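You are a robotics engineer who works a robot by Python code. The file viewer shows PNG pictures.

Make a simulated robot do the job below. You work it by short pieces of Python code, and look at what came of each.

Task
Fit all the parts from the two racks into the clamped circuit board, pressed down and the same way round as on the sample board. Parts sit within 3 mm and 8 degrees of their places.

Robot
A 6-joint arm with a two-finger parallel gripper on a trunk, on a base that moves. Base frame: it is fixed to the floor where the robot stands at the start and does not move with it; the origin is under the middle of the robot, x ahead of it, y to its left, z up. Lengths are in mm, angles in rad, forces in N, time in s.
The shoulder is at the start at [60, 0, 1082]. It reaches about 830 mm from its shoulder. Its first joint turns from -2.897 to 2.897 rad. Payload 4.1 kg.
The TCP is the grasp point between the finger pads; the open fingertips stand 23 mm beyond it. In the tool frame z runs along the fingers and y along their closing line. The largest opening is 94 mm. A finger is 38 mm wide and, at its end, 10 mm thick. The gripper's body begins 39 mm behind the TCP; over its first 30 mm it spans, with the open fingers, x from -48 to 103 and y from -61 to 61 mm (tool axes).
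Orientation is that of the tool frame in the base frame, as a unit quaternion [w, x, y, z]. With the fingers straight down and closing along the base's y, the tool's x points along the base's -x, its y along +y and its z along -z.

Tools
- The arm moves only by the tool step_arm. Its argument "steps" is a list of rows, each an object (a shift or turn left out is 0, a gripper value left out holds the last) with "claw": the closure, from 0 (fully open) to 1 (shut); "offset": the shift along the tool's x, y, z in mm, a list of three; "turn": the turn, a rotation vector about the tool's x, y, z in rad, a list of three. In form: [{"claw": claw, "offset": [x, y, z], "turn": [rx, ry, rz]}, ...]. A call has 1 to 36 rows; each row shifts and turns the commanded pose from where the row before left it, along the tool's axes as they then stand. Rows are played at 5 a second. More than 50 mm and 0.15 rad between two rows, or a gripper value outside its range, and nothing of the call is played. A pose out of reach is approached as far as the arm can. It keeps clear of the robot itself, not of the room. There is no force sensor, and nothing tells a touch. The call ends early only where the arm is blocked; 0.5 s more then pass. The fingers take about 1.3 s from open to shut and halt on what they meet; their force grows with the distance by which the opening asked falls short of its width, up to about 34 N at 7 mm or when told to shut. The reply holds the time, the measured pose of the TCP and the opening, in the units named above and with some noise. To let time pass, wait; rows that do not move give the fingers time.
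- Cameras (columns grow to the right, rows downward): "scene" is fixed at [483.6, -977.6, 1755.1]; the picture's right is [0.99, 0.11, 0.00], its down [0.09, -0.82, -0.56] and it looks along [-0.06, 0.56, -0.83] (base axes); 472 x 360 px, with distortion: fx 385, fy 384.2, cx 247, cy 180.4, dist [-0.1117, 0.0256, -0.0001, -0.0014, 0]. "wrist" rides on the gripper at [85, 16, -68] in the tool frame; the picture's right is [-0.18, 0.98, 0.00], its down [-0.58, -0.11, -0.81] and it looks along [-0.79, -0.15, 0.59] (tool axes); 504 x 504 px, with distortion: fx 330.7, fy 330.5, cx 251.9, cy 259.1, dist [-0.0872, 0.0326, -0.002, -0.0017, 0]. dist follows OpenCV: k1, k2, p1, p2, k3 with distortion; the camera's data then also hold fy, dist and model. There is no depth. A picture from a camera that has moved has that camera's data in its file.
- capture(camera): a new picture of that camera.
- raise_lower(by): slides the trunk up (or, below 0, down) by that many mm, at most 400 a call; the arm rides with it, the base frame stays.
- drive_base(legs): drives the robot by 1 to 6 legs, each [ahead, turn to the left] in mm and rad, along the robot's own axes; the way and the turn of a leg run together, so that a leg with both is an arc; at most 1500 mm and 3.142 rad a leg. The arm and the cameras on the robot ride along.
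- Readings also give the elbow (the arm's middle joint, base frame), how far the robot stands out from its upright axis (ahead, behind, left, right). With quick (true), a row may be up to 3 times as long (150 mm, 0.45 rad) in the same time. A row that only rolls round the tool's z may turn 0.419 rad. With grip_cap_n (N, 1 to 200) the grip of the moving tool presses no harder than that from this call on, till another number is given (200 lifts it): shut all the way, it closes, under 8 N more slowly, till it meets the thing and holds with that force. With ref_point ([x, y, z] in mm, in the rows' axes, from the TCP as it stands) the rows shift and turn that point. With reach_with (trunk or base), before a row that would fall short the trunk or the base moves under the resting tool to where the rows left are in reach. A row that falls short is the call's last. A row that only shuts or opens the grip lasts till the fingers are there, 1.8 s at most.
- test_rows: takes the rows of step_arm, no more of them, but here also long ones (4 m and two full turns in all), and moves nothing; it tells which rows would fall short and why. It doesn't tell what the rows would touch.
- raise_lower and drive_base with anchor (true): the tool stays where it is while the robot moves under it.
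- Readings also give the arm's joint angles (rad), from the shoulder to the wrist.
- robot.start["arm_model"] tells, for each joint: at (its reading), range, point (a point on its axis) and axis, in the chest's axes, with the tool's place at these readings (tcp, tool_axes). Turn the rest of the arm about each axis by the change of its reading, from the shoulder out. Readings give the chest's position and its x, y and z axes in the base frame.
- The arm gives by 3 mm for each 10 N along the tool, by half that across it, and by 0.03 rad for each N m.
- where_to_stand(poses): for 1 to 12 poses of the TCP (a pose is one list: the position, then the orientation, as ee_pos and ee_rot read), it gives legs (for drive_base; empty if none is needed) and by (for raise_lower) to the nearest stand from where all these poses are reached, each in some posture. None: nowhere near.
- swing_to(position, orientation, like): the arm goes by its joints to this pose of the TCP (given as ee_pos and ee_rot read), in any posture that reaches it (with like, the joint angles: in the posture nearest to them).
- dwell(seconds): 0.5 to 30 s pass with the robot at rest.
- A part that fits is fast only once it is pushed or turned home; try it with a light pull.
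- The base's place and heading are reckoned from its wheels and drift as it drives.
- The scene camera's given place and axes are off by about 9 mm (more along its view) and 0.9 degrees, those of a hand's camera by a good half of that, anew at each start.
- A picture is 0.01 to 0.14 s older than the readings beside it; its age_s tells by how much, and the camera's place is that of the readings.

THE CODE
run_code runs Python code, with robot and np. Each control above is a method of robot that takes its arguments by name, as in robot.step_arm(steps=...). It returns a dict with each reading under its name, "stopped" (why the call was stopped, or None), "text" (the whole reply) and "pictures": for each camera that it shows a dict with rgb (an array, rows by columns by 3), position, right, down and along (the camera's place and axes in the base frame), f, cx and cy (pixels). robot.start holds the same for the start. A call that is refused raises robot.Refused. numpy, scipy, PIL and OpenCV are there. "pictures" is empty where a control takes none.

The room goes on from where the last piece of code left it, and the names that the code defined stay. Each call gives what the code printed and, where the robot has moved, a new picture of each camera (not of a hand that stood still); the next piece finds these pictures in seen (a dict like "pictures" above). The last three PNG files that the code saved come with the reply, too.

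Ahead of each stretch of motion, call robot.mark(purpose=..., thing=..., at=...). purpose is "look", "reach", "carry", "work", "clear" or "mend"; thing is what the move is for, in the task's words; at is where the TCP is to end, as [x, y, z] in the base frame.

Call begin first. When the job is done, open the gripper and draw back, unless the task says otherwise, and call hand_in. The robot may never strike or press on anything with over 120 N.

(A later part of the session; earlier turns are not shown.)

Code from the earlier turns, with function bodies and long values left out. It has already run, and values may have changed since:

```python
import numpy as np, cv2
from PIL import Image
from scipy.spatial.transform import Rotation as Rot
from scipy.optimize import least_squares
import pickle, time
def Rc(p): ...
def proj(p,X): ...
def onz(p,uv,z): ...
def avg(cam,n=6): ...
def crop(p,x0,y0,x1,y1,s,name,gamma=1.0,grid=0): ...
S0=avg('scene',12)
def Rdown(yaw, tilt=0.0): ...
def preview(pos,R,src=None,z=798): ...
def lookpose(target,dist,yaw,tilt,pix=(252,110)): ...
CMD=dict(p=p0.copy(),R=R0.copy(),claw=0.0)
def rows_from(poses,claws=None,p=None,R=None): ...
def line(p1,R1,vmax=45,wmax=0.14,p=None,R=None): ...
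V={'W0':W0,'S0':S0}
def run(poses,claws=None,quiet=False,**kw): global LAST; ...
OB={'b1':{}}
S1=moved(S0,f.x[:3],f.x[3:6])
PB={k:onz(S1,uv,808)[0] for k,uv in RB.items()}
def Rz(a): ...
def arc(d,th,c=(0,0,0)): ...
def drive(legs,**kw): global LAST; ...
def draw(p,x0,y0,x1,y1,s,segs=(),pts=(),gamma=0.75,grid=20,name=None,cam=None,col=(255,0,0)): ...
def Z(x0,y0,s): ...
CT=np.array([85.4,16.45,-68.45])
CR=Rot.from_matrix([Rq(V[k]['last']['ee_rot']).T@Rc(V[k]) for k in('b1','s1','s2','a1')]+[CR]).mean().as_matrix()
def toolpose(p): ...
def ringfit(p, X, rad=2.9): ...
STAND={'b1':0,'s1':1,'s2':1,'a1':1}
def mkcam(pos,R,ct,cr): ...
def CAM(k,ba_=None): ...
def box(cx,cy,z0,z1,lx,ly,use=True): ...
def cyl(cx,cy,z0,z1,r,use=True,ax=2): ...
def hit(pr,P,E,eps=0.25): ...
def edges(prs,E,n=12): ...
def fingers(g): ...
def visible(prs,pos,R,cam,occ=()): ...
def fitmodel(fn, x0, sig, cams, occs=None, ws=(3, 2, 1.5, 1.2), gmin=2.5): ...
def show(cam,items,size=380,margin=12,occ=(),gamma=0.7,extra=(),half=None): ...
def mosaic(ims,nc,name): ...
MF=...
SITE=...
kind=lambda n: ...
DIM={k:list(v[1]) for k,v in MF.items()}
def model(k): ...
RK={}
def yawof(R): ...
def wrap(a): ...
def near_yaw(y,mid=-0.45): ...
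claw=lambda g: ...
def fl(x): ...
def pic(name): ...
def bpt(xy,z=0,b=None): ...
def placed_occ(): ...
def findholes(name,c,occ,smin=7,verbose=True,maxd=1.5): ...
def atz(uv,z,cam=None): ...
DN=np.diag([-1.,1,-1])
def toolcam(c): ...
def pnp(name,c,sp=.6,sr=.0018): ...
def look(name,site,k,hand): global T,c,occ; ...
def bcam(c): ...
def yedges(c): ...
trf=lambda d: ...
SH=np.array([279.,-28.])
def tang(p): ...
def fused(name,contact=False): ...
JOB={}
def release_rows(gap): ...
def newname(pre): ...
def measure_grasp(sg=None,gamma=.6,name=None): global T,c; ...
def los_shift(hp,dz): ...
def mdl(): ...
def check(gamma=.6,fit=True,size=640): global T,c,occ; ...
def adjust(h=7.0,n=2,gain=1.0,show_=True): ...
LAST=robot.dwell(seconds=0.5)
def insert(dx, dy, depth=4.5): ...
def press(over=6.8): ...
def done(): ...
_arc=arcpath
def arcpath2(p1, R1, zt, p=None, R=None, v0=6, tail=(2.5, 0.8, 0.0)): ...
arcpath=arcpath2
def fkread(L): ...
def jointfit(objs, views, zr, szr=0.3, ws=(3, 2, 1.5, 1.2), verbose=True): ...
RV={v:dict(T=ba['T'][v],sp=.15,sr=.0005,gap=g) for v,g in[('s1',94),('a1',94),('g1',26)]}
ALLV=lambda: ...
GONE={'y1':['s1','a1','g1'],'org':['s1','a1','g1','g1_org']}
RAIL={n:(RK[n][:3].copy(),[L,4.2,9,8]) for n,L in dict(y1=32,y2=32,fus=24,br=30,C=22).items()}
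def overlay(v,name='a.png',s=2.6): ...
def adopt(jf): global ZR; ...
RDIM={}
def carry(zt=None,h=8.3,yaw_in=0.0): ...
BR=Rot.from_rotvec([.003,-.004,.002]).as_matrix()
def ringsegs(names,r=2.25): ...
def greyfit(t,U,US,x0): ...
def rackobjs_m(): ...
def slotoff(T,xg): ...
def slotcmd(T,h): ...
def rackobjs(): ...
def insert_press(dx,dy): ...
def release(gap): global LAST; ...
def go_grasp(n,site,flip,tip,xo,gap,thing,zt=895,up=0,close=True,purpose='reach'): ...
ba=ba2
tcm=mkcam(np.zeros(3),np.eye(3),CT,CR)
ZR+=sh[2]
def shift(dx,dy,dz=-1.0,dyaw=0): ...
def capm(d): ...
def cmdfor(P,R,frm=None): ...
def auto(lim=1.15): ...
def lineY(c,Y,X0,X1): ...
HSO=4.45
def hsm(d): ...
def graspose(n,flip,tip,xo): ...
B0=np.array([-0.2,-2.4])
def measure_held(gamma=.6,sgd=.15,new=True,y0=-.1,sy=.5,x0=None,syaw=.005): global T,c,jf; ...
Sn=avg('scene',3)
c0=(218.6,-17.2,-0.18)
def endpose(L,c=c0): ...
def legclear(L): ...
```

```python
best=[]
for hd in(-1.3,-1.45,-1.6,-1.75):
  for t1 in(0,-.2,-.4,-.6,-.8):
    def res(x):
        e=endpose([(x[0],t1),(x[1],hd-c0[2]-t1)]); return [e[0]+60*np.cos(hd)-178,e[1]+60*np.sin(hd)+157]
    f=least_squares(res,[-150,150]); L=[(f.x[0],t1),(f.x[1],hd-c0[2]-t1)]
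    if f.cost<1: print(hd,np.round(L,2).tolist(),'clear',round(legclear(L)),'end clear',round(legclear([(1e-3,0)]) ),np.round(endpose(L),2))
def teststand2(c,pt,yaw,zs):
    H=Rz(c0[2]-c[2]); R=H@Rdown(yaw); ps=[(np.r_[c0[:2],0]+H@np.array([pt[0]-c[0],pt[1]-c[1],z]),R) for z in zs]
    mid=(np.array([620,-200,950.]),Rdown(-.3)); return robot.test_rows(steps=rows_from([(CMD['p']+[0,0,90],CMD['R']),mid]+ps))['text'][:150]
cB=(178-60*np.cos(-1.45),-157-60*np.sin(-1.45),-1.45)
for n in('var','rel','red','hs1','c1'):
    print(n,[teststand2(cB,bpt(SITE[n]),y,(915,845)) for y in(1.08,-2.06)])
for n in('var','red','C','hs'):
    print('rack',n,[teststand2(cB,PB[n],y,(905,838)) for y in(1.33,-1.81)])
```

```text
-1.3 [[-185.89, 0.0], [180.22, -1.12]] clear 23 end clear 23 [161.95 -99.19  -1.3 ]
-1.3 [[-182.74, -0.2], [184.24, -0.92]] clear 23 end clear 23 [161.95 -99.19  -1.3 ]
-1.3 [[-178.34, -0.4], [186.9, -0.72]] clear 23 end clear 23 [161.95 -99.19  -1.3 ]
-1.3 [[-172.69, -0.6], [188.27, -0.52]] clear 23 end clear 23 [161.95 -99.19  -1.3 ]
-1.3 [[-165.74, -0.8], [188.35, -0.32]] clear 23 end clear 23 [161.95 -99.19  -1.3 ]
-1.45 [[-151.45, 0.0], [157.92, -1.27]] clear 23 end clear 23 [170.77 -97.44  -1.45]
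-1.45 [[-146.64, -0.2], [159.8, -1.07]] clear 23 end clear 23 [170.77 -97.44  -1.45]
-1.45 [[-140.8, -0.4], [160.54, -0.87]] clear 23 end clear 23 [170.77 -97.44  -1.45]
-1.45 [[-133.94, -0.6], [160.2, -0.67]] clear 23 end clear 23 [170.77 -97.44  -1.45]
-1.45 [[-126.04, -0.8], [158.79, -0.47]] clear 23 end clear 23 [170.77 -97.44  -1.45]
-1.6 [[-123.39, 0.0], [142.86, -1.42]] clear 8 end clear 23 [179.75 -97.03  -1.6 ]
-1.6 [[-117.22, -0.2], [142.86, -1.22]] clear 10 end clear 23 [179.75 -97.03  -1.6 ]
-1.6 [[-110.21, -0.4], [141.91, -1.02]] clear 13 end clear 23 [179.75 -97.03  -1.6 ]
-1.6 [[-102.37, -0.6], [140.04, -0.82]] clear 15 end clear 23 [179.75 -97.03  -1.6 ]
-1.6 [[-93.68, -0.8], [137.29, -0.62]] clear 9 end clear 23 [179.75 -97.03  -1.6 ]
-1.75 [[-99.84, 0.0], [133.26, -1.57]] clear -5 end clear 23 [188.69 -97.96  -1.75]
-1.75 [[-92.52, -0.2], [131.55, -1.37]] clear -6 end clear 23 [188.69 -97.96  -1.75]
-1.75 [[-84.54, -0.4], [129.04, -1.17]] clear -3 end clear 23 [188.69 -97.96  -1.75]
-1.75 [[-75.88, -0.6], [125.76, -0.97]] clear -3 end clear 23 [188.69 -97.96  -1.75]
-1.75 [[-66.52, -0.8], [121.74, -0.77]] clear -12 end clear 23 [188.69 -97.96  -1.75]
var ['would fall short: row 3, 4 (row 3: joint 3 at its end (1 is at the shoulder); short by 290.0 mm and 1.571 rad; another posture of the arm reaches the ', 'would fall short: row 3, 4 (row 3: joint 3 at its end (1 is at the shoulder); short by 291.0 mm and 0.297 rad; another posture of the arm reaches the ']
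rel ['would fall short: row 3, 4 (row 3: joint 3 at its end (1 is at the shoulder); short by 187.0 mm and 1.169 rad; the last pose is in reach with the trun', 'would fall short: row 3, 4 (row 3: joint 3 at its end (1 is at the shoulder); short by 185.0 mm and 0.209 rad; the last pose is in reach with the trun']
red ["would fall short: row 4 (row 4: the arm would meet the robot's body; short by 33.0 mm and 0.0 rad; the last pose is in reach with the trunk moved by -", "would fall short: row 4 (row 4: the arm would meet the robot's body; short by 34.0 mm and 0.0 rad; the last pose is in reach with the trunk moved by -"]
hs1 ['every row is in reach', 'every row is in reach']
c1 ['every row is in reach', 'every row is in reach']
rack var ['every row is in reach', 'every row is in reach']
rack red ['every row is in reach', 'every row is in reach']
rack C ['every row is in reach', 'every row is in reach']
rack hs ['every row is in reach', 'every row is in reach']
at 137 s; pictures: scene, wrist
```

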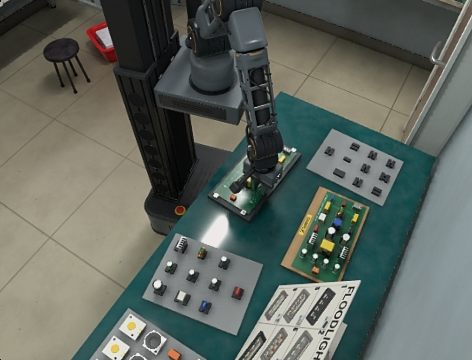

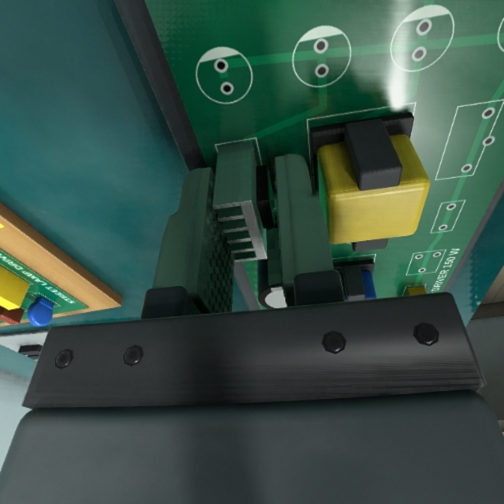

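```python
def teststand2(c,pt,yaw,zs,margin=0):
    H=Rz(c0[2]-c[2]); R=H@Rdown(yaw); sh=np.array(c[:2])+60*np.array([np.cos(c[2]),np.sin(c[2])]); d=np.array(pt[:2])-sh; pt=np.array(pt[:2])-margin*d/np.linalg.norm(d)
    ps=[(np.r_[c0[:2],0]+H@np.array([pt[0]-c[0],pt[1]-c[1],z]),R) for z in zs]; e=ps[0][0][:2]-SH; b=np.arctan2(e[1],e[0]); y=near_yaw(yawof(R),b)
    mid=[(np.r_[SH+430*np.array([np.cos(a),np.sin(a)]),950],Rdown(yy)) for a,yy in((-1.0+(b+1.0)*.5,(1.08+y)/2),(b,y))]
    t=robot.test_rows(steps=rows_from([(CMD['p']+[0,0,90],CMD['R'])]+mid+ps))['text']; return 'ok' if t.startswith('every') else ('body' if 'body' in t[:90] else t[18:70])
t0=time.time()
for sh_,hd in[((160,-155),-1.45),((165,-150),-1.25),((160,-160),-1.25),((165,-150),-1.05),((160,-160),-1.6)]:
    cB=(sh_[0]-60*np.cos(hd),sh_[1]-60*np.sin(hd),hd)
    print(sh_,hd,'far',round(max(np.linalg.norm(v[:2]-sh_) for v in PB.values())),{n:[teststand2(cB,bpt(SITE[n]),1.08,(915,843),m) for m in(0,12)] for n in('rel','red','hs1')})
print(time.time()-t0)
```

```text
(160, -155) -1.45 far 614 {'rel': ['ok', 'body'], 'red': ['ok', 'body'], 'hs1': ['ok', 'ok']}
(165, -150) -1.25 far 617 {'rel': ['ok', 'ok'], 'red': ['ok', 'ok'], 'hs1': ['ok', 'ok']}
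(160, -160) -1.25 far 609 {'rel': ['ok', 'ok'], 'red': ['ok', 'ok'], 'hs1': ['ok', 'ok']}
(165, -150) -1.05 far 617 {'rel': ['ok', 'ok'], 'red': ['ok', 'ok'], 'hs1': ['ok', 'ok']}
(160, -160) -1.6 far 609 {'rel': ['ok', 'ok'], 'red': ['ok', 'body'], 'hs1': ['ok', 'body']}
5.356524229049683
at 137 s; pictures: scene, wrist
```

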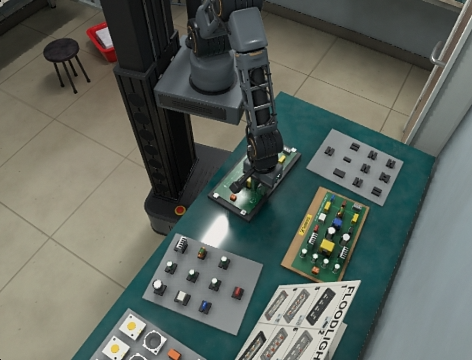

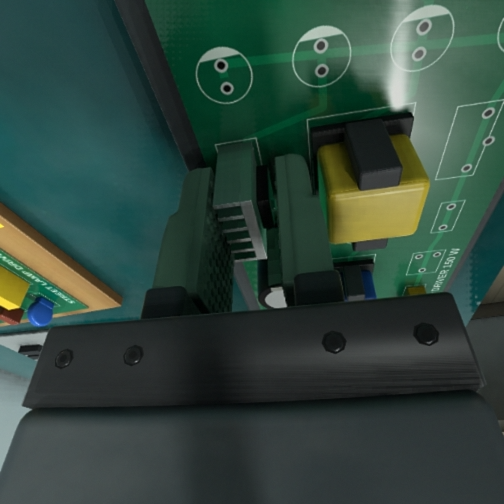

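```python
hd=-1.25; t1=-.55
def res(x):
    e=endpose([(x[0],t1),(x[1],hd-c0[2]-t1)]); return [e[0]+60*np.cos(hd)-158,e[1]+60*np.sin(hd)+163]
f=least_squares(res,[-150,150]); L=[[float(f.x[0]),t1],[float(f.x[1]),hd-c0[2]-t1]]; print(L,legclear(L),endpose(L[:1]))
P=np.array([405,-440,950.]); R=Rdown(1.15)
robot.mark(purpose='clear',thing='heat sink',at=fl(P))
r=run(_arc(P,R,935,v0=6)); c=pic('e1')
robot.mark(purpose='reach',thing='parts on the second rack',at=fl(P))
r=drive(L,anchor=True)
CURST=2; c2=pic('e2')
```

```text
[[-228.90019098458387, -0.55], [227.65793780732105, -0.52]] 23.1580742133915 (np.float64(15.569666790715516), np.float64(82.12990211748236), -0.73)
t 139.3 stop None pos [403.5, -443.8, 950.7] err [-1.5 -3.8  0.7] [ 0.0033 -0.005   0.0049] gap 21.5 q [1.101, 0.464, 0.0, 1.909, 0.009, 0.77, -2.442] chest [219.7, -18.7, 1081.1]
e1 tool-cmd [-1.3 -3.9  1. ] [ 2.7 -4.8  3.3]
t: 149.3
ee_pos: [388.6, -446.7, 950.8]
ee_rot: [-0.002, -0.534, 0.845, 0.001]
finger_gap: 21.5
joint angles: [-0.391, 0.312, 0.0, 2.154, -0.002, 0.675, -2.004]
elbow: [234.8, -264.2, 1369.7]
trunk travel left (down, up): [-512.0, 78.0]
robot x, y, heading: [135.2, -105.0, -1.267]
stands out: [479.0, 256.0, 268.0, 268.0]
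chest position: [133.8, -105.3, 1083.5]
chest axes: [[0.2981, -0.9545, 0.0], [0.9545, 0.2981, -0.0002], [0.0001, 0.0, 1.0]]
cmd [ 405. -440.  950.] [-0.    -0.544  0.839 -0.   ]
e2 tool-cmd [-16.4  -6.6   1.1] [ -2.    3.9 -22.3]
at 149 s; pictures: scene, wrist
```

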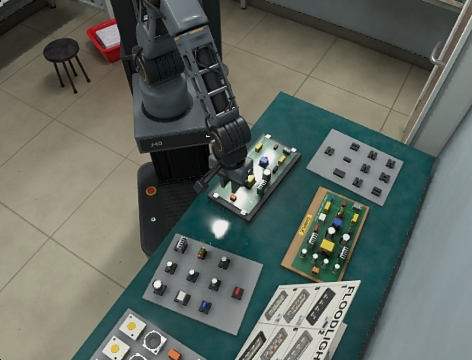

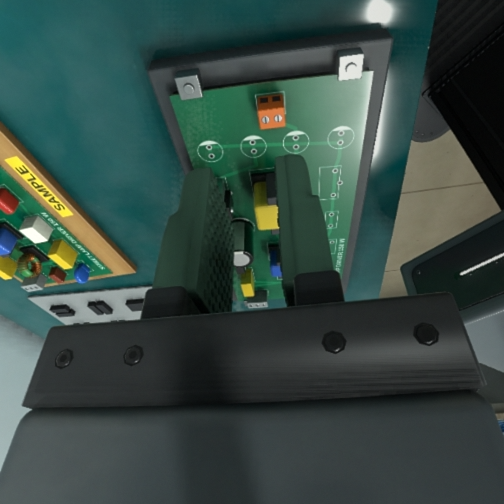

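```python
STAND['e1']=1; oc=lambda c:[(fingers(23),)+c['T']]+placed_occ()
g1_=findholes('e1',c,oc(c))
print({n:OB['e1'][n].round(1).tolist() for n in OB['e1']})
draw(c2,160,40,390,260,5,name='a.png',grid=10,pts=[bpt(ba['holes'][n]) for n in ba['holes'] if n[0]=='c' or n[:3] in('hs1','red')])
```

```text
14 holes, median shift [1.16 0.05 0.  ] ['c1.0', 'c1.1', 'c2.0', 'c2.1', 'c3.0', 'c3.1', 'c4.0', 'c4.1', 'hs1.0', 'hs1.1', 'hs1.2', 'red.0', 'red.1', 'rel.0']
{'Bc1.0': [347.6, 130.1], 'Bc1.1': [346.6, 139.6], 'Bc2.0': [301.9, 134.1], 'Bc2.1': [302.0, 143.7], 'Bc3.0': [258.3, 138.4], 'Bc3.1': [259.4, 147.6], 'Bc4.0': [214.3, 143.0], 'Bc4.1': [216.6, 152.0], 'Bhs1.0': [340.5, 168.1], 'Bhs1.1': [344.9, 180.3], 'Bhs1.2': [337.9, 192.4], 'Bred.0': [335.6, 211.7], 'Bred.1': [334.3, 223.4], 'Brel.0': [335.4, 239.8]}
at 149 s; pictures: a.png
```

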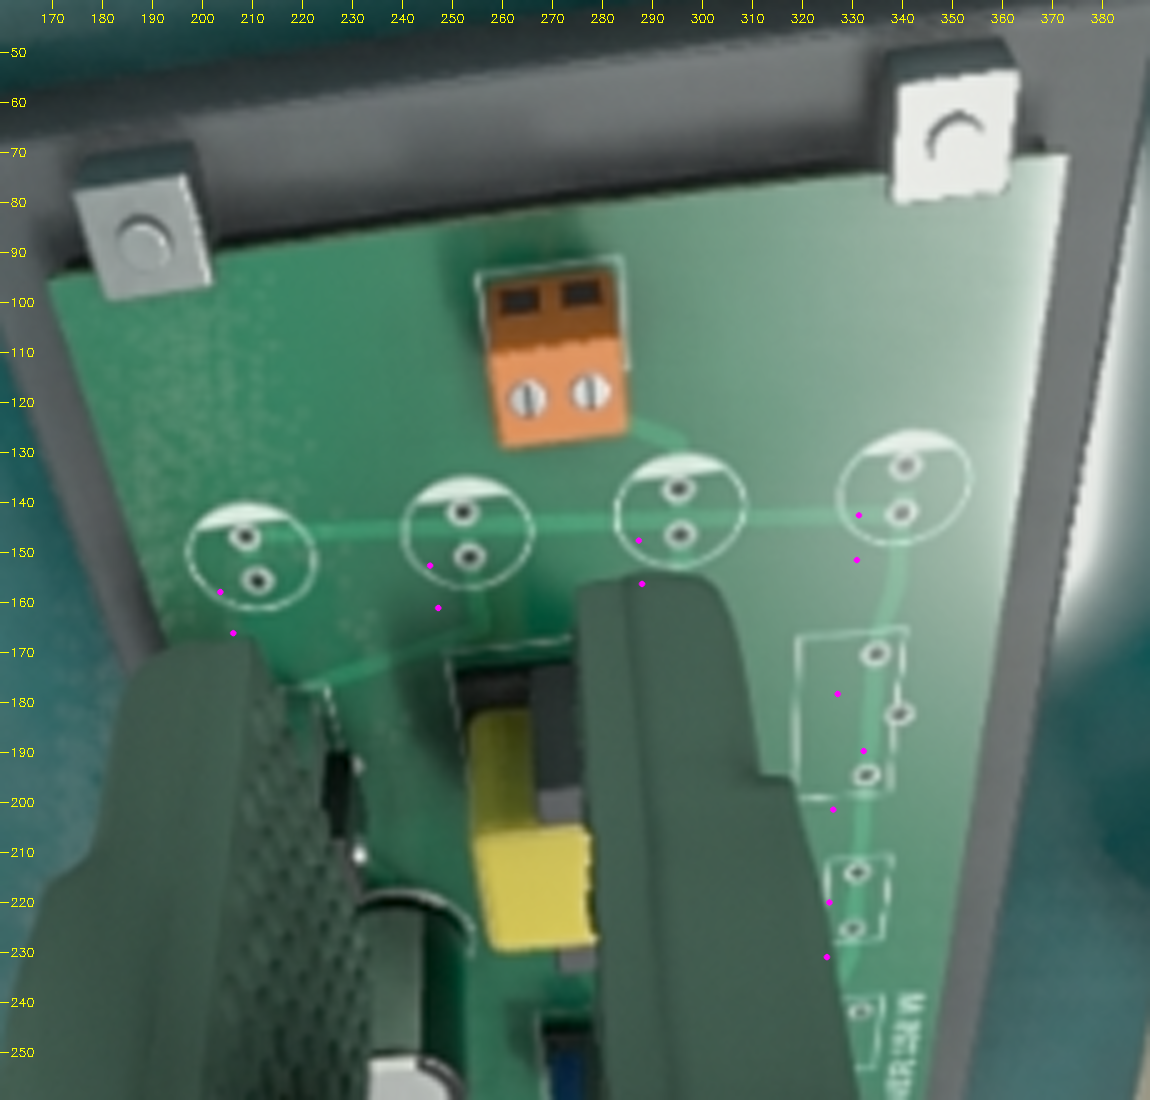

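```python
z5=Z(160,40,5); pk={'c1.0':(905,466),'c1.1':(901,512),'c2.0':(678,488),'c2.1':(680,534),'c3.0':(462,512),'c3.1':(469,556),'c4.0':(245,537),'c4.1':(257,580),'hs1.0':(875,654),'hs1.1':(899,714),'hs1.2':(866,775),'red.0':(856,872),'red.1':(852,929),'rel.0':(860,1011)}
for n,uv in pk.items(): OB['e2']['B'+n]=ringfit(c2,onz(c2,z5(uv)[0],823.7)[0])[0]
baA=ba
def boardfit(views):
    # board pose (x,y,z,yaw) in the present reading frame
    b0=baA['board']; TP={v:toolpose(V[v]) for v in views}
    def res(x):
        r=[(x[:4]-b0[:4])/[20,20,.5,.05],x[4:6]/.0008]; Rb=Rot.from_rotvec([x[4],x[5],0]).as_matrix()@Rz(x[3])
        for i,v in enumerate(views):
            d=x[6+6*i:12+6*i]; cm=mkcam(TP[v][0]+d[:3],Rot.from_rotvec(d[3:]).as_matrix()@TP[v][1],CT,CR); ns=[n for n in OB[v] if n[1:] in baA['holes']]
            X=x[:3]+np.array([np.r_[baA['holes'][n[1:]],0] for n in ns])@Rb.T; e=(proj(cm,X)-np.array([OB[v][n] for n in ns])).ravel()/.2
            r+=[d/np.array([.55]*3+[.0014]*3),e/np.sqrt(np.sqrt(1+(e/2)**2))]
        return np.concatenate(r)
    f=least_squares(res,np.r_[b0[:4],np.zeros(2+6*len(views))],x_scale='jac'); x=f.x; print('board',x[:6].round(4),'cost',round(f.cost,1))
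    b=dict(baA); b['board']=x[:6].copy(); b['Rb']=Rot.from_rotvec([x[4],x[5],0]).as_matrix()@Rz(x[3]); b['C']={}; b['T']={}; return b
ba=boardfit(['e2']); Rb=ba['Rb']; dth=ba['board'][3]-baA['board'][3]
def A2B(X): return ba['board'][:3]+Rz(dth)@(np.array(X)-baA['board'][:3])
T=pnp('e2',c2); CMD['p']=T[0].copy(); CMD['R']=T[1].copy()
SH=np.array(LAST['chest position'][:2])+60*np.array([np.cos(-1.268),np.sin(-1.268)]); print(SH,dth)
PB2={k:A2B(v) for k,v in PB.items()}; print({k:(v[:2].round().tolist(),round(np.linalg.norm(v[:2]-SH))) for k,v in PB2.items()})
S2=dict(S1); S2['position']=A2B(S1['position']); M=Rz(dth)@Rc(S1); S2['right'],S2['down'],S2['along']=M.T; S2['rgb']=S0['rgb']
ctr=np.mean([PB2[k] for k in('hs','red','C','c1','var')],0); ims=[]
for a in[(ctr,235,1.4,0,(252,112)),(ctr,225,1.45,0.1,(252,118))]:
    pos,R=lookpose(*a); print(pos.round()); ims.append(preview(pos,R,S2,z=808)); print(robot.test_rows(steps=rows_from(line(pos,R)))['text'][:150])
Image.fromarray(np.hstack(ims)).save('a.png')
```

```text
board [ 446.3342 -322.7383  823.8349   -2.0748   -0.       -0.    ] cost 2.3
pnp n 14 [ 0.02  0.   -0.17] [0.  0.2 0. ] rms px 0.08
[ 151.69142885 -162.57038304] -0.01702392485449611
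{'hs': ([270.0, -583.0], 437), 'tor': ([329.0, -599.0], 472), 'c1': ([391.0, -618.0], 515), 'c2': ([256.0, -644.0], 493), 'c3': ([316.0, -659.0], 523), 'c4': ([375.0, -676.0], 560), 'red': ([435.0, -693.0], 602), 'C': ([239.0, -702.0], 547), 'rel': ([300.0, -720.0], 576), 'var': ([358.0, -734.0], 608)}
[ 330. -690.  939.]
every row is in reach
[ 333. -676.  931.]
every row is in reach
at 149 s; pictures: scene, wrist, a.png
```

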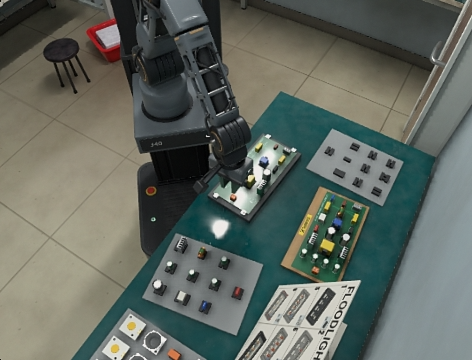

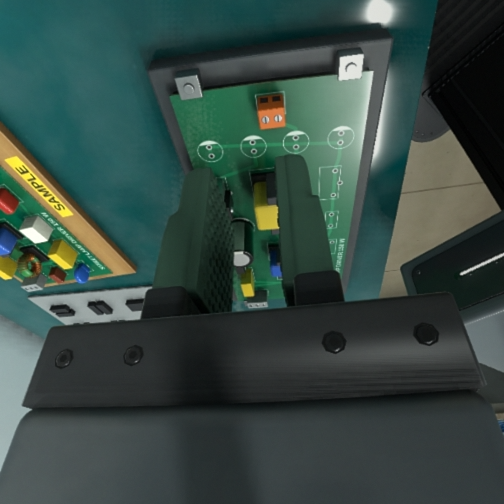

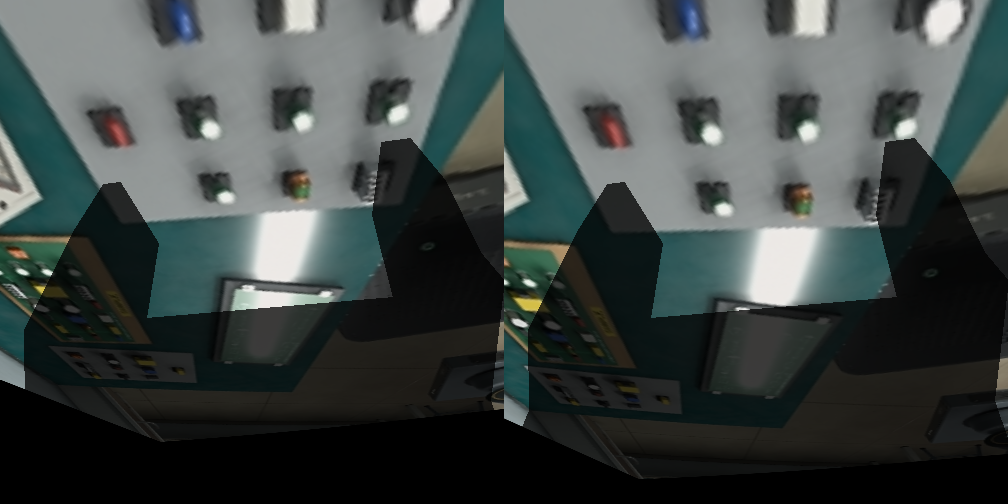

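```python
pos=np.array([314,-706,945.]); R=Rdown(1.4); ps=line(pos,R,vmax=40); ps=ps[:-1]+[(ps[-2][0]+(pos-ps[-2][0])*.75,R),ps[-1]]
print(robot.test_rows(steps=rows_from(ps))['text'][:150])
robot.mark(purpose='reach',thing='parts on the second rack',at=fl(pos))
r=run(ps,[0.0]+[None]*(len(ps)-1))
cb=pic('B1'); crop(cb,60,0,480,240,3.7,'a.png',gamma=.65,grid=20)
```

```text
every row is in reach
t 151.2 stop None pos [312.2, -706.7, 945.1] err [-1.8 -0.7  0.1] [ 0.001  -0.0043 -0.0034] gap 94.1 q [0.017, 0.85, 0.0, 1.251, 0.007, 1.038, -2.686] chest [133.6, -105.2, 1083.5]
B1 tool-cmd [-0.9 -0.5 -0.3] [ 0.6 -5.1 -2.8]
at 151 s; pictures: scene, wrist, a.png
```

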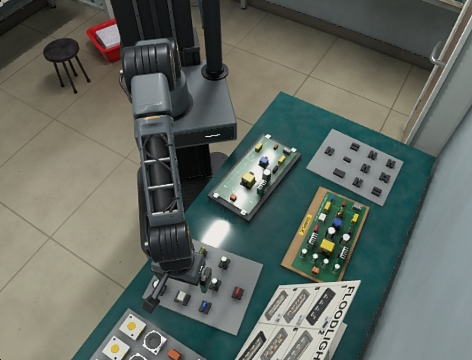

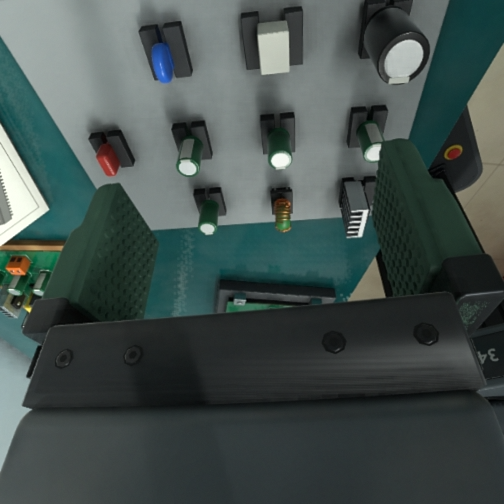

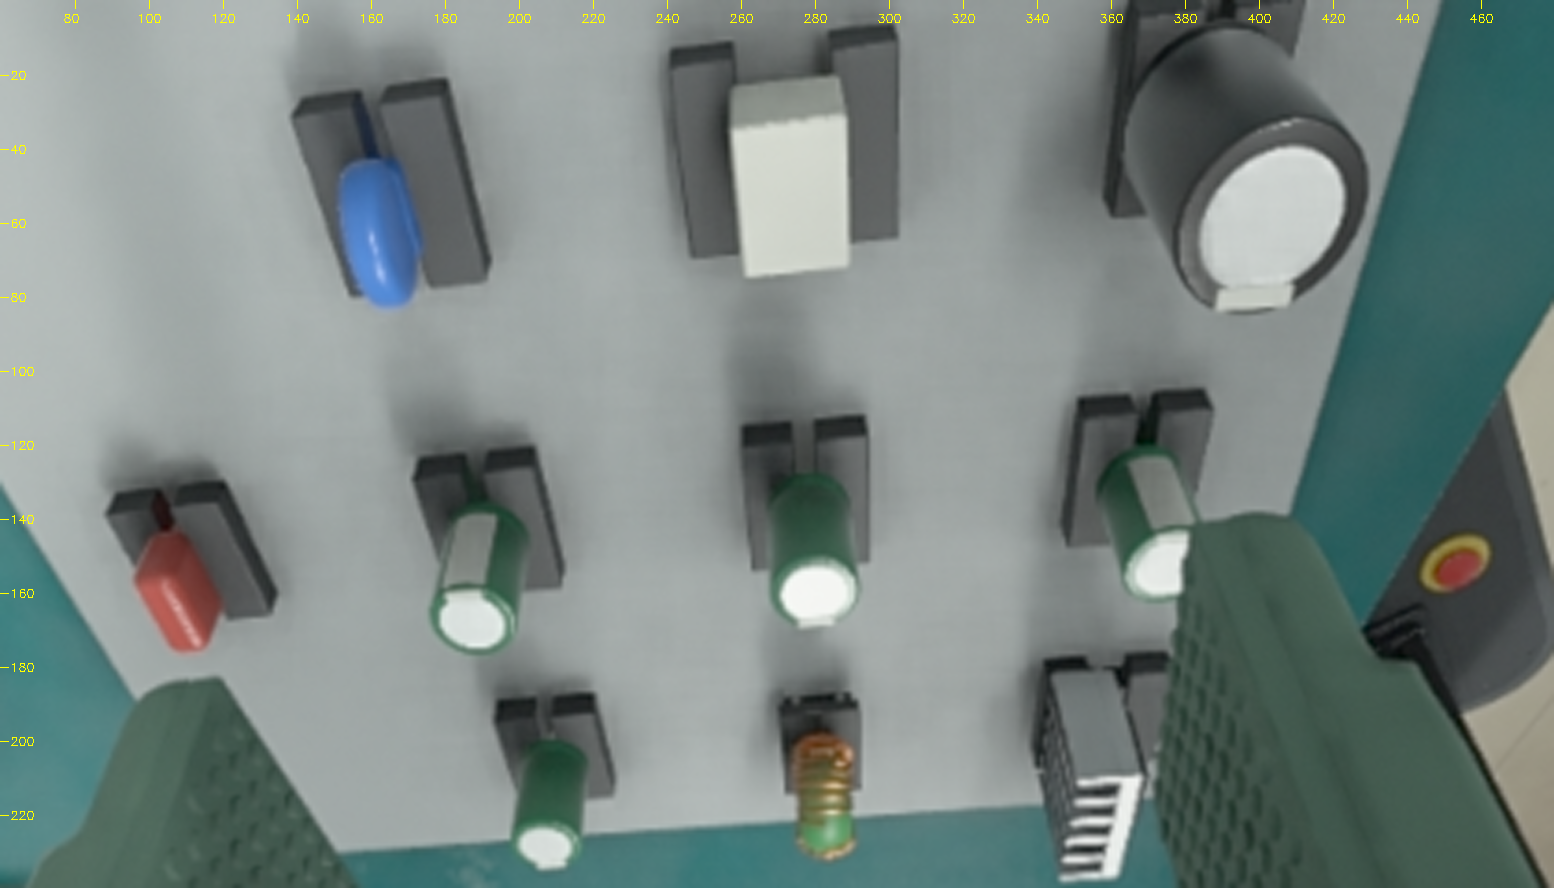

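```python
def patch(v,cx,cy,h,size=300,g=.6): return cv2.resize(draw(V[v],int(cx-h),int(cy-h),int(cx+h),int(cy+h),8,gamma=g,grid=0),(size,size),interpolation=cv2.INTER_AREA)
mosaic([patch('B1',165,55,36),patch('B1',281,209,27),patch('B1',111,153,27),patch('s1',331,154,19),patch('s1',301,201,22),patch('p44_hs',46,301,19),patch('e2',29,263,22),patch('e2',8,202,8),patch('s2',208,102,27),patch('a1',265,283,26)],5,'a.png')
```

```text
at 151 s; pictures: a.png
```

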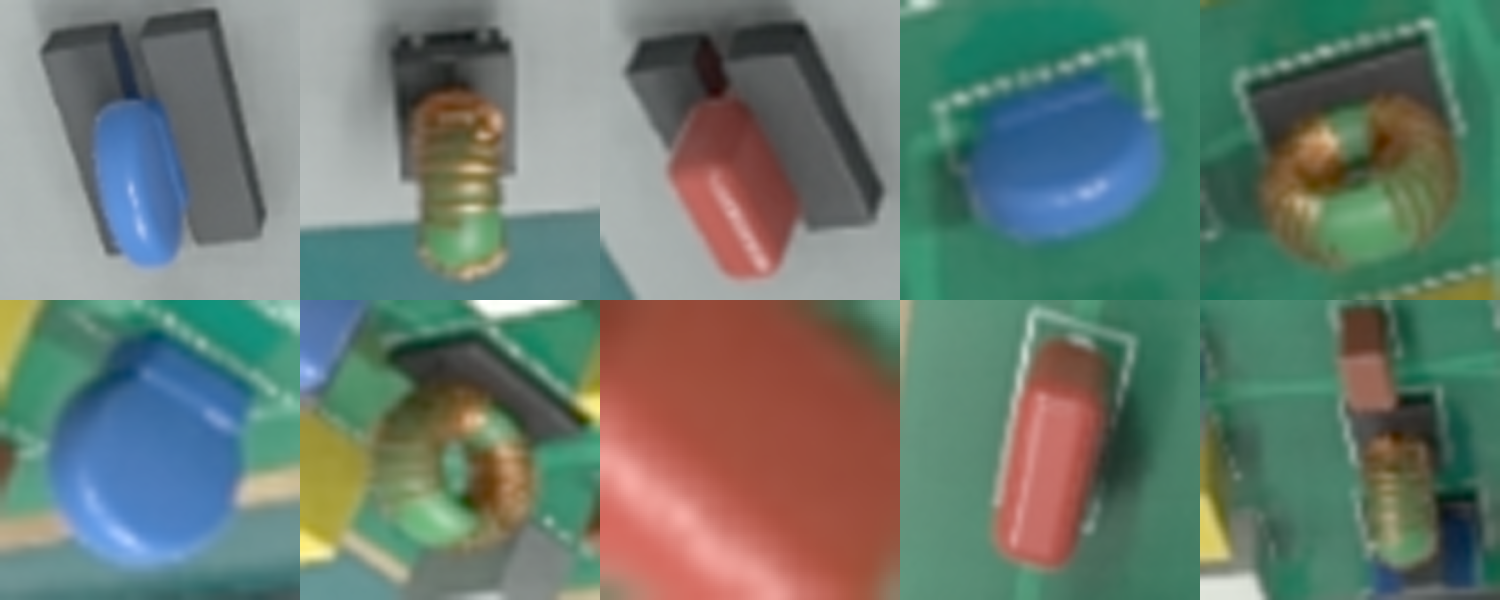

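```python
_edges=edges; _hit=hit
def rbox(c,half,rho): return dict(t='r',k='box',c=np.array(c,float),h=np.array(half,float)-rho,rho=rho,use=True)
def rdisc(c,R,ht,rho): return dict(t='r',k='disc',c=np.array(c,float),h=np.array([R,ht,R],float)-rho,rho=rho,use=True)
def hit(pr,P,E,eps=0.25):
    if pr['t']!='r': return _hit(pr,P,E,eps)
    h=pr['h']+pr['rho']*.55; c=pr['c']
    if pr['k']=='box': return _hit(dict(t='b',lo=c-h,hi=c+h),P,E,eps)
    return _hit(cyl(c[0],c[2],c[1]-h[1],c[1]+h[1],h[0],ax=1),P,E,eps)
def redges(pr,E,n=12):
    c,h,rho=pr['c'],pr['h'],pr['rho']; v=(c-E)/np.linalg.norm(c-E); a=np.cross(v,[0,0,1.]); a/=np.linalg.norm(a); b=np.cross(v,a); P=[];T=[];F=[]
    N=60 if pr['k']=='disc' else 24; th=(np.arange(N)+.5)*2*np.pi/N; n0=np.cos(th)[:,None]*a+np.sin(th)[:,None]*b; nn=n0
    for it in range(3):
        if pr['k']=='box': S=c+np.sign(nn)*h+rho*nn
        else:
            m=nn*[1,0,1]; S=c+h[0]*m/np.maximum(np.linalg.norm(m,axis=1,keepdims=True),1e-9)+np.sign(nn[:,1:2])*[0,h[1],0]+rho*nn
        w=S-E; w/=np.linalg.norm(w,axis=1,keepdims=True); nn=n0-(n0*w).sum(1,keepdims=True)*w; nn/=np.linalg.norm(nn,axis=1,keepdims=True)
    P.append(S); T.append(np.cross(nn,w)); F.append((np.abs(nn).min(1)>.12) if pr['k']=='box' else np.abs(nn[:,1])>.03)
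    t=(np.arange(n)+.5)/n*2-1
    if pr['k']=='box':
        for ax in range(3):
            o=[i for i in range(3) if i!=ax]; e=np.eye(3)[ax]
            for s0 in(-1,1):
                for s1 in(-1,1):
                    q=c.copy(); q[o[0]]+=s0*h[o[0]]; q[o[1]]+=s1*h[o[1]]; m=np.cross(e,q-E); m/=np.linalg.norm(m); m*=np.sign(m[o[0]]*s0+m[o[1]]*s1)
                    P.append(q+rho*m+t[:,None]*h[ax]*e); T.append(np.tile(e,(n,1))); F.append(np.full(n,m[o[0]]*s0>0 and m[o[1]]*s1>0))
    return np.vstack(P),np.vstack(T),np.concatenate(F)
def edges(prs,E,n=12):
    a=[p for p in prs if p['t']!='r' and p.get('use',True)]; out=([_edges(a,E,n)] if a else [])+[redges(p,E,n) for p in prs if p['t']=='r' and p['use']]
    return tuple(np.concatenate([o[i] for o in out]) for i in range(3))
MF['red']=(lambda d:[rbox((0,0,d[2]/2),(d[0]/2,d[1]/2,d[2]/2),d[3])],None); DIM['red']=[20,9,17,2.5]
MF['var']=(lambda d:[rdisc((0,0,d[0]),d[1],d[2]/2,d[3]),rbox((0,0,d[6]/2),(d[4]/2,d[5]/2,d[6]/2),1.2)],None); DIM['var']=[11.5,10,7.5,3,12,7,5]
MF['tor']=(lambda d:[box(0,0,0,d[2],d[0],d[1]),rdisc((0,0,d[3]),d[4],d[5]/2,d[5]/2-.5)],None); DIM['tor']=[26,18,3,16,13,12]
DIM['rel']=[21,16,16.5]; DIM['c']=[7.7,25.3,5.75,6.5,8.3]
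# sizes from the sample (its parts stand about 0.8 above the fitted plane)
smA=baA['samp']; Rs_=Rz(smA[3]); vs=['s1','s2','a1']; sc=[CAM(k,baA) for k in vs]; ims=[]
for n in('y1','var','tor','red','rel','c1','c4'):
    k=kind(n); pos=smA[:3]+Rs_@np.r_[SITE[n],0.5]
    occs=[[(model(kind(m)),smA[:3]+Rs_@np.r_[SITE[m],0],Rs_) for m in SITE if m!=n]+[(fingers(94),)+baA['T'][v]] for v in vs]
    fn=lambda x:(MF[k][0](x[2:]),pos+Rs_@np.r_[x[:2],0],Rs_)
    x,sd,e=fitmodel(fn,[-.3,-.2]+list(DIM[k]),[.3,.3]+[1]*len(DIM[k]),sc,occs,ws=(2.5,2,1.5,1.2)); print(n,x.round(1),sd.round(1),e)
    if n not in('y1','c4'): DIM[k]=list(x[2:])
    if k in('var','tor','red'): ims+=[show(sc[i],[fn(x)],250,5,occs[i]) for i in range(3) if visible(*fn(x),sc[i],occs[i])[2].sum()>10][:2]
mosaic(ims,6,'a.png')
```

```text
y1 [-0.4 -0.3 26.  11.1 20.6] [0.1 0.1 0.1 0.2 0.2] 0.51
var [-0.3 -0.1  9.9 10.7  7.9  2.3 12.8  7.3  5.3] [0.1 0.1 0.1 0.2 0.6 0.7 0.4 0.2 0.5] 0.55
tor [-0.3 -0.2 25.9 17.7  1.  18.  13.3 12.6] [0.1 0.1 0.2 0.2 0.2 0.2 0.1 0.6] 0.48
red [-1.1 -0.7 19.5  8.5 17.5  1.8] [0.1 0.  0.3 0.1 0.3 0.3] 0.5
rel [-0.3 -0.1 20.7 15.9 16.2] [0.1 0.  0.1 0.1 0.2] 0.48
c1 [-0.2  0.1  7.3 26.1  5.8  6.6  8.3] [0.3 0.1 0.1 0.3 0.1 0.1 1. ] 0.47
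c4 [-0.1 -0.3  6.6 26.7  6.4  6.9  8.3] [0.2 0.1 0.1 0.2 0.1 0.2 1. ] 0.56
at 151 s; pictures: a.png
```

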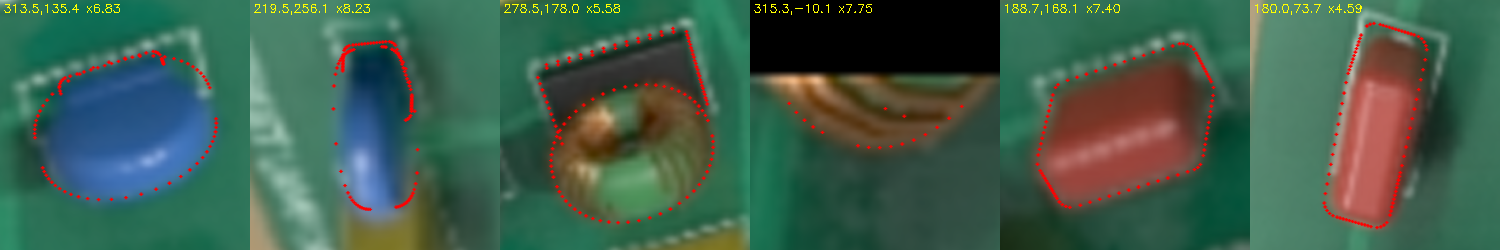

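```python
RACKA=dict(RK=RK,RAIL=RAIL,RV=RV,GONE=GONE,RDIM=RDIM,ZR=ZR)
DIM.update(var=[12.5,10,7,2.8,12,7,5],red=[19.5,8.5,15.5,2],tor=[26,18,3,17.5,13.3,12.5],rel=[20.8,15.9,16],c=[7.7,25.4,5.75,6.5,8.3])
ZR=812.5; zb=Z(60,0,3.7); U0=-1.83; U1=U0+np.pi
tops=dict(var=((378,238),U1,15),rel=((790,198),U1,16),C=((1272,218),U1,36.4),red=((175,608),U1,14),c4=((472,620),U0,25.6),c3=((815,592),U1,25.6),c2=((1168,563),U0,25.6),c1=((545,846),U1,25.6),tor=((825,800),U1,20),hs=((1100,828),U0,32))
RK={n:np.r_[onz(cb,zb(uv)[0],ZR+h)[0][:2],y] for n,(uv,y,h) in tops.items()}
RAIL={n:(RK[n].copy(),[27.6,4.05,9.6,7.5]) for n in('var','C','red','c1','c2','c3','c4')}; RAIL['rel']=(RK['rel'].copy(),[27.6,14,9.6,7.5])
RAIL['hs']=(RK['hs']+np.r_[Rz(U0)[:2,1]*-6.7,0],[37,8.5,9.6,7.5])
RV={'B1':dict(T=toolpose(V['B1']),sp=.5,sr=.0012,gap=94)}; GONE={}; RDIM={}
def rackobjs():
    O={}
    for n,x in RK.items():
        k=kind(n); sd=np.full(len(DIM[k]),{'var':1.,'red':.8,'tor':1.,'hs':.1,'C':.1}.get(k,.4)); O[n]=dict(k=k,x=x[:3],d=DIM[k],sd=sd,views=GONE.get(n,set(RV)))
    for n,(x,d) in RAIL.items(): O['R'+n]=dict(k='rail',x=x,d=d,sd=np.array([2,1,.3,.3]) if n in('hs','rel') else np.array([.3,.2,.2,.2]),views=set(RV))
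    return O
jf=jointfit(rackobjs(),RV,ZR,.15,ws=(4,3,2,1.5,1.2)); adopt(jf)
for n,x in jf['ob'].items(): print(n,x[:3].round(2),x[3:].round(1))
overlay('B1',s=3)
```

```text
ZR 812.5 0.15
  B1 [-0.11 -0.1  -0.04] [ 0.3  0.2 -0.1] sd z 0.35 ['var', 'rel', 'C', 'red', 'c4', 'c3', 'c2', 'c1', 'tor', 'hs', 'Rvar', 'RC', 'Rred', 'Rc1', 'Rc2', 'Rc3', 'Rc4', 'Rrel', 'Rhs']
var [ 356.31 -734.42    1.3 ] [11.9  9.9  6.9  2.7 13.   6.   5. ]
rel [ 296.54 -718.32    1.31] [20.7 15.9 15.9]
C [ 236.53 -702.53    1.31] [12.1 36.1  9.1 10.1 11.9]
red [ 432.48 -690.17    1.32] [19.6  8.4 15.5  2.5]
c4 [ 372.77 -673.96   -1.83] [ 7.6 25.4  5.9  6.6  7.8]
c3 [ 312.56 -657.98    1.32] [ 7.3 25.4  5.9  6.6  8.3]
c2 [ 252.31 -643.1    -1.87] [ 7.2 25.4  6.4  6.5  8. ]
c1 [ 388.65 -613.84    1.32] [ 7.7 25.4  5.8  6.7  8.3]
tor [ 327.91 -599.9     1.32] [26.4 18.   2.5 18.6 13.7 13.5]
hs [ 272.64 -583.61   -1.82] [32.  13.2 32.   3.   1.7 14.3  4.5 23.7]
Rvar [ 356.53 -734.18    1.31] [27.6  4.1  9.6  7.6]
RC [ 236.52 -702.44    1.32] [27.4  4.1  9.6  7.6]
Rred [ 432.17 -690.25    1.31] [27.5  4.1  9.6  7.5]
Rc1 [ 388.08 -614.49    1.31] [27.5  4.   9.6  7.4]
Rc2 [ 252.46 -642.61   -1.82] [27.6  4.   9.6  7.5]
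Rc3 [ 312.46 -658.53    1.31] [27.5  4.   9.7  7.5]
Rc4 [ 372.27 -674.41   -1.84] [27.5  4.   9.6  7.5]
Rrel [ 296.52 -718.3     1.31] [27.6 13.8  9.8  7.7]
Rhs [ 265.27 -584.69   -1.83] [35.4  8.4  9.6  7.6]
at 151 s; pictures: a.png
```

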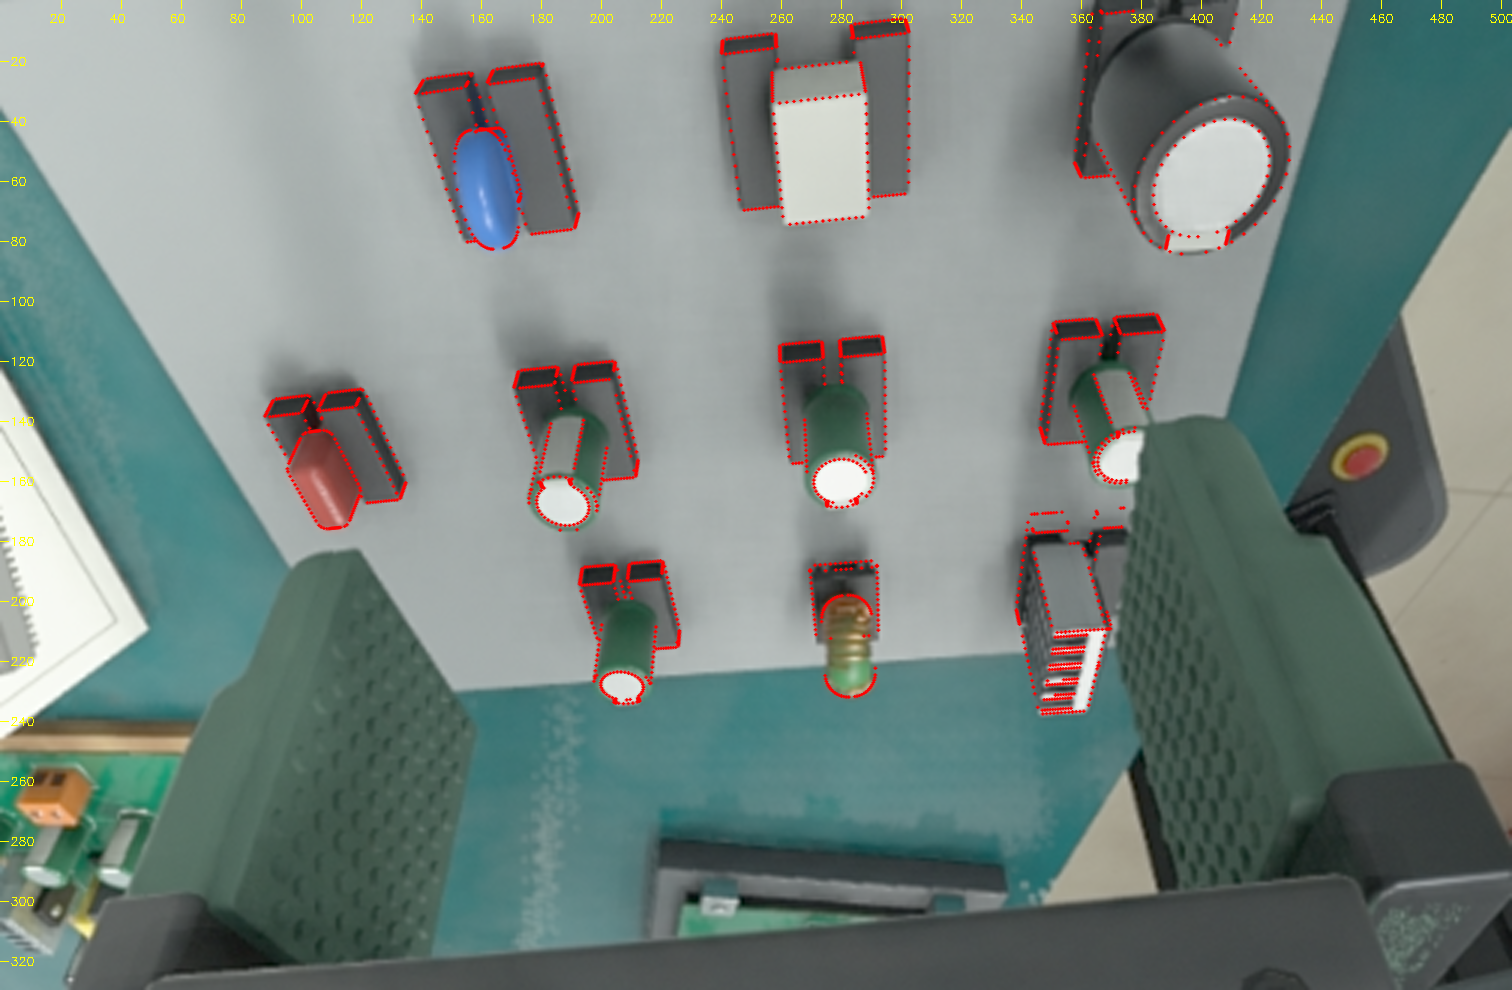

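```python
DIM['c']=[7.7,26.1,5.8,6.6,8.1]; DIM['var']=RDIM['var']; DIM['red']=RDIM['red']; DIM['tor']=RDIM['tor']; DIM['rel']=RDIM['rel']
for n in('c1','c2','c3','c4'): RK[n]=RAIL[n][0].copy()
RAIL['hs']=(RAIL['hs'][0]*[0,0,1]+np.r_[RK['hs'][:2]+Rz(RK['hs'][2])[:2,1]*-6.7,0],[27.6,8.4,9.6,7.5])
BZ=[-0.3,-0.3,0.8,1.2]
def cmdfor(P,R,frm=None):
    r=np.linalg.norm(P[:2]-SH); d=(P[:2]-SH)/r
    b=np.r_[B0+d*np.interp(r,[270,330,400,500,620],[-1.0,-.6,-.2,.2,.2]),np.interp(r,[270,400,500,620],BZ)]
    return P-b,BR.T@R
B0=np.array([-0.7,-0.3]); BR=Rot.from_rotvec([.001,-.004,-.002]).as_matrix(); MID=-0.35
def go_grasp(n,site,flip,tip,xo,gap,thing,zt=895,up=0,close=True,purpose='reach',gi=None):
    JOB.clear(); JOB.update(n=n,site=site,flip=flip,tip=tip,xo=xo,k=kind(n),thing=thing)
    G,R=graspose(n,flip,tip,xo); P,Rc_=cmdfor(G+[0,0,up],R)
    path=arcpath(P,Rc_,zt,v0=6); cl=[None]*len(path); i=[i for i,(q,_) in enumerate(path) if q[2]>min(zt-8,max(z[0][2] for z in path)-1)][0]+3 if gi is None else gi
    assert i<=len(path)-6,(i,len(path)); cl[i]=claw(gap)
    if close: path=path+[path[-1]]; cl=cl+[1.0]
    t=robot.test_rows(steps=rows_from(path))['text']; assert t.startswith('every'),t
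    robot.mark(purpose=purpose,thing=thing,at=fl(G)); print(len(path),'rows, opening set at',i)
    return run(path,cl)
def measure_open(gamma=.6,ws=(3,2,1.5,1.2)):
    global c,T,jf
    J=JOB; n,k,flip=J['n'],J['k'],J['flip']; name=J['gname']=newname('g'); c=pic(name); RV[name]=dict(T=toolpose(V[name]),sp=.5,sr=.0012,gap=c['gap']+1)
    jf=jointfit(rackobjs(),RV,ZR,.2,ws=ws,verbose=False); adopt(jf); T=jf['T'][name]; c.update(jf['cam'][name]); c['T']=T; x=RK[n]
    print('ZR',round(ZR,2),'tool-cmd',(T[0]-CMD['p']).round(2),'read corr',(T[0]-RV[name]['T'][0]).round(2),[m[1] for m in jf['M'] if m[0]==name])
    hp=(np.r_[x[:2],ZR]-T[0])@T[1]; rv=Rot.from_matrix(T[1].T@Rz(x[2])@(DN@Rz(np.pi*flip)).T).as_rotvec(); print('in tool',hp.round(2),(rv*1e3).round(1),'dims',np.round(RDIM[n],1),'vs rails',((x[:2]-RAIL[n][0][:2])@Rz(x[2])[:2,:2]).round(2) if n in RAIL else None)
    J.update(hp=hp,rv=rv,dims=RDIM[n]); Image.fromarray(show(c,[jf['item'][n]],520,22,[(fingers(c['gap']+1),)+T],gamma)).save('a.png')
RK['var'][2]=RAIL['var'][0][2]
r=go_grasp('var','var',1 if abs(wrap(RK['var'][2]-U0))<1 else 0,8.5,0,26,'blue varistor',zt=895,close=False,gi=0)
measure_open(); overlay(JOB['gname'],'b.png',2.4)
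```

```text
8 rows, opening set at 0
t 153.1 stop None pos [356.1, -733.9, 842.0] err [-0.8  0.  -0.8] [-0.0006 -0.0052 -0.003 ] gap 26.0 q [-0.04, 1.18, 0.0, 0.951, 0.002, 1.011, -2.539] chest [133.7, -105.3, 1083.5]
g47_var tool-cmd [ 0.5 -0.5 -0.6] [-0.3 -5.2 -0.9]
ZR 812.47 tool-cmd [ 0.09 -0.52 -0.28] read corr [-0.44 -0.03  0.37] ['var', 'rel', 'c4', 'c3', 'Rvar', 'Rred', 'Rc2', 'Rc3', 'Rc4', 'Rrel']
in tool [-0.17  0.55 30.1 ] [-1.2 -1.   0.7] dims [11.6  9.9  6.8  2.8 13.3  6.1  5.4] vs rails [-0.15  0.28]
at 153 s; pictures: scene, wrist, a.png, b.png
```

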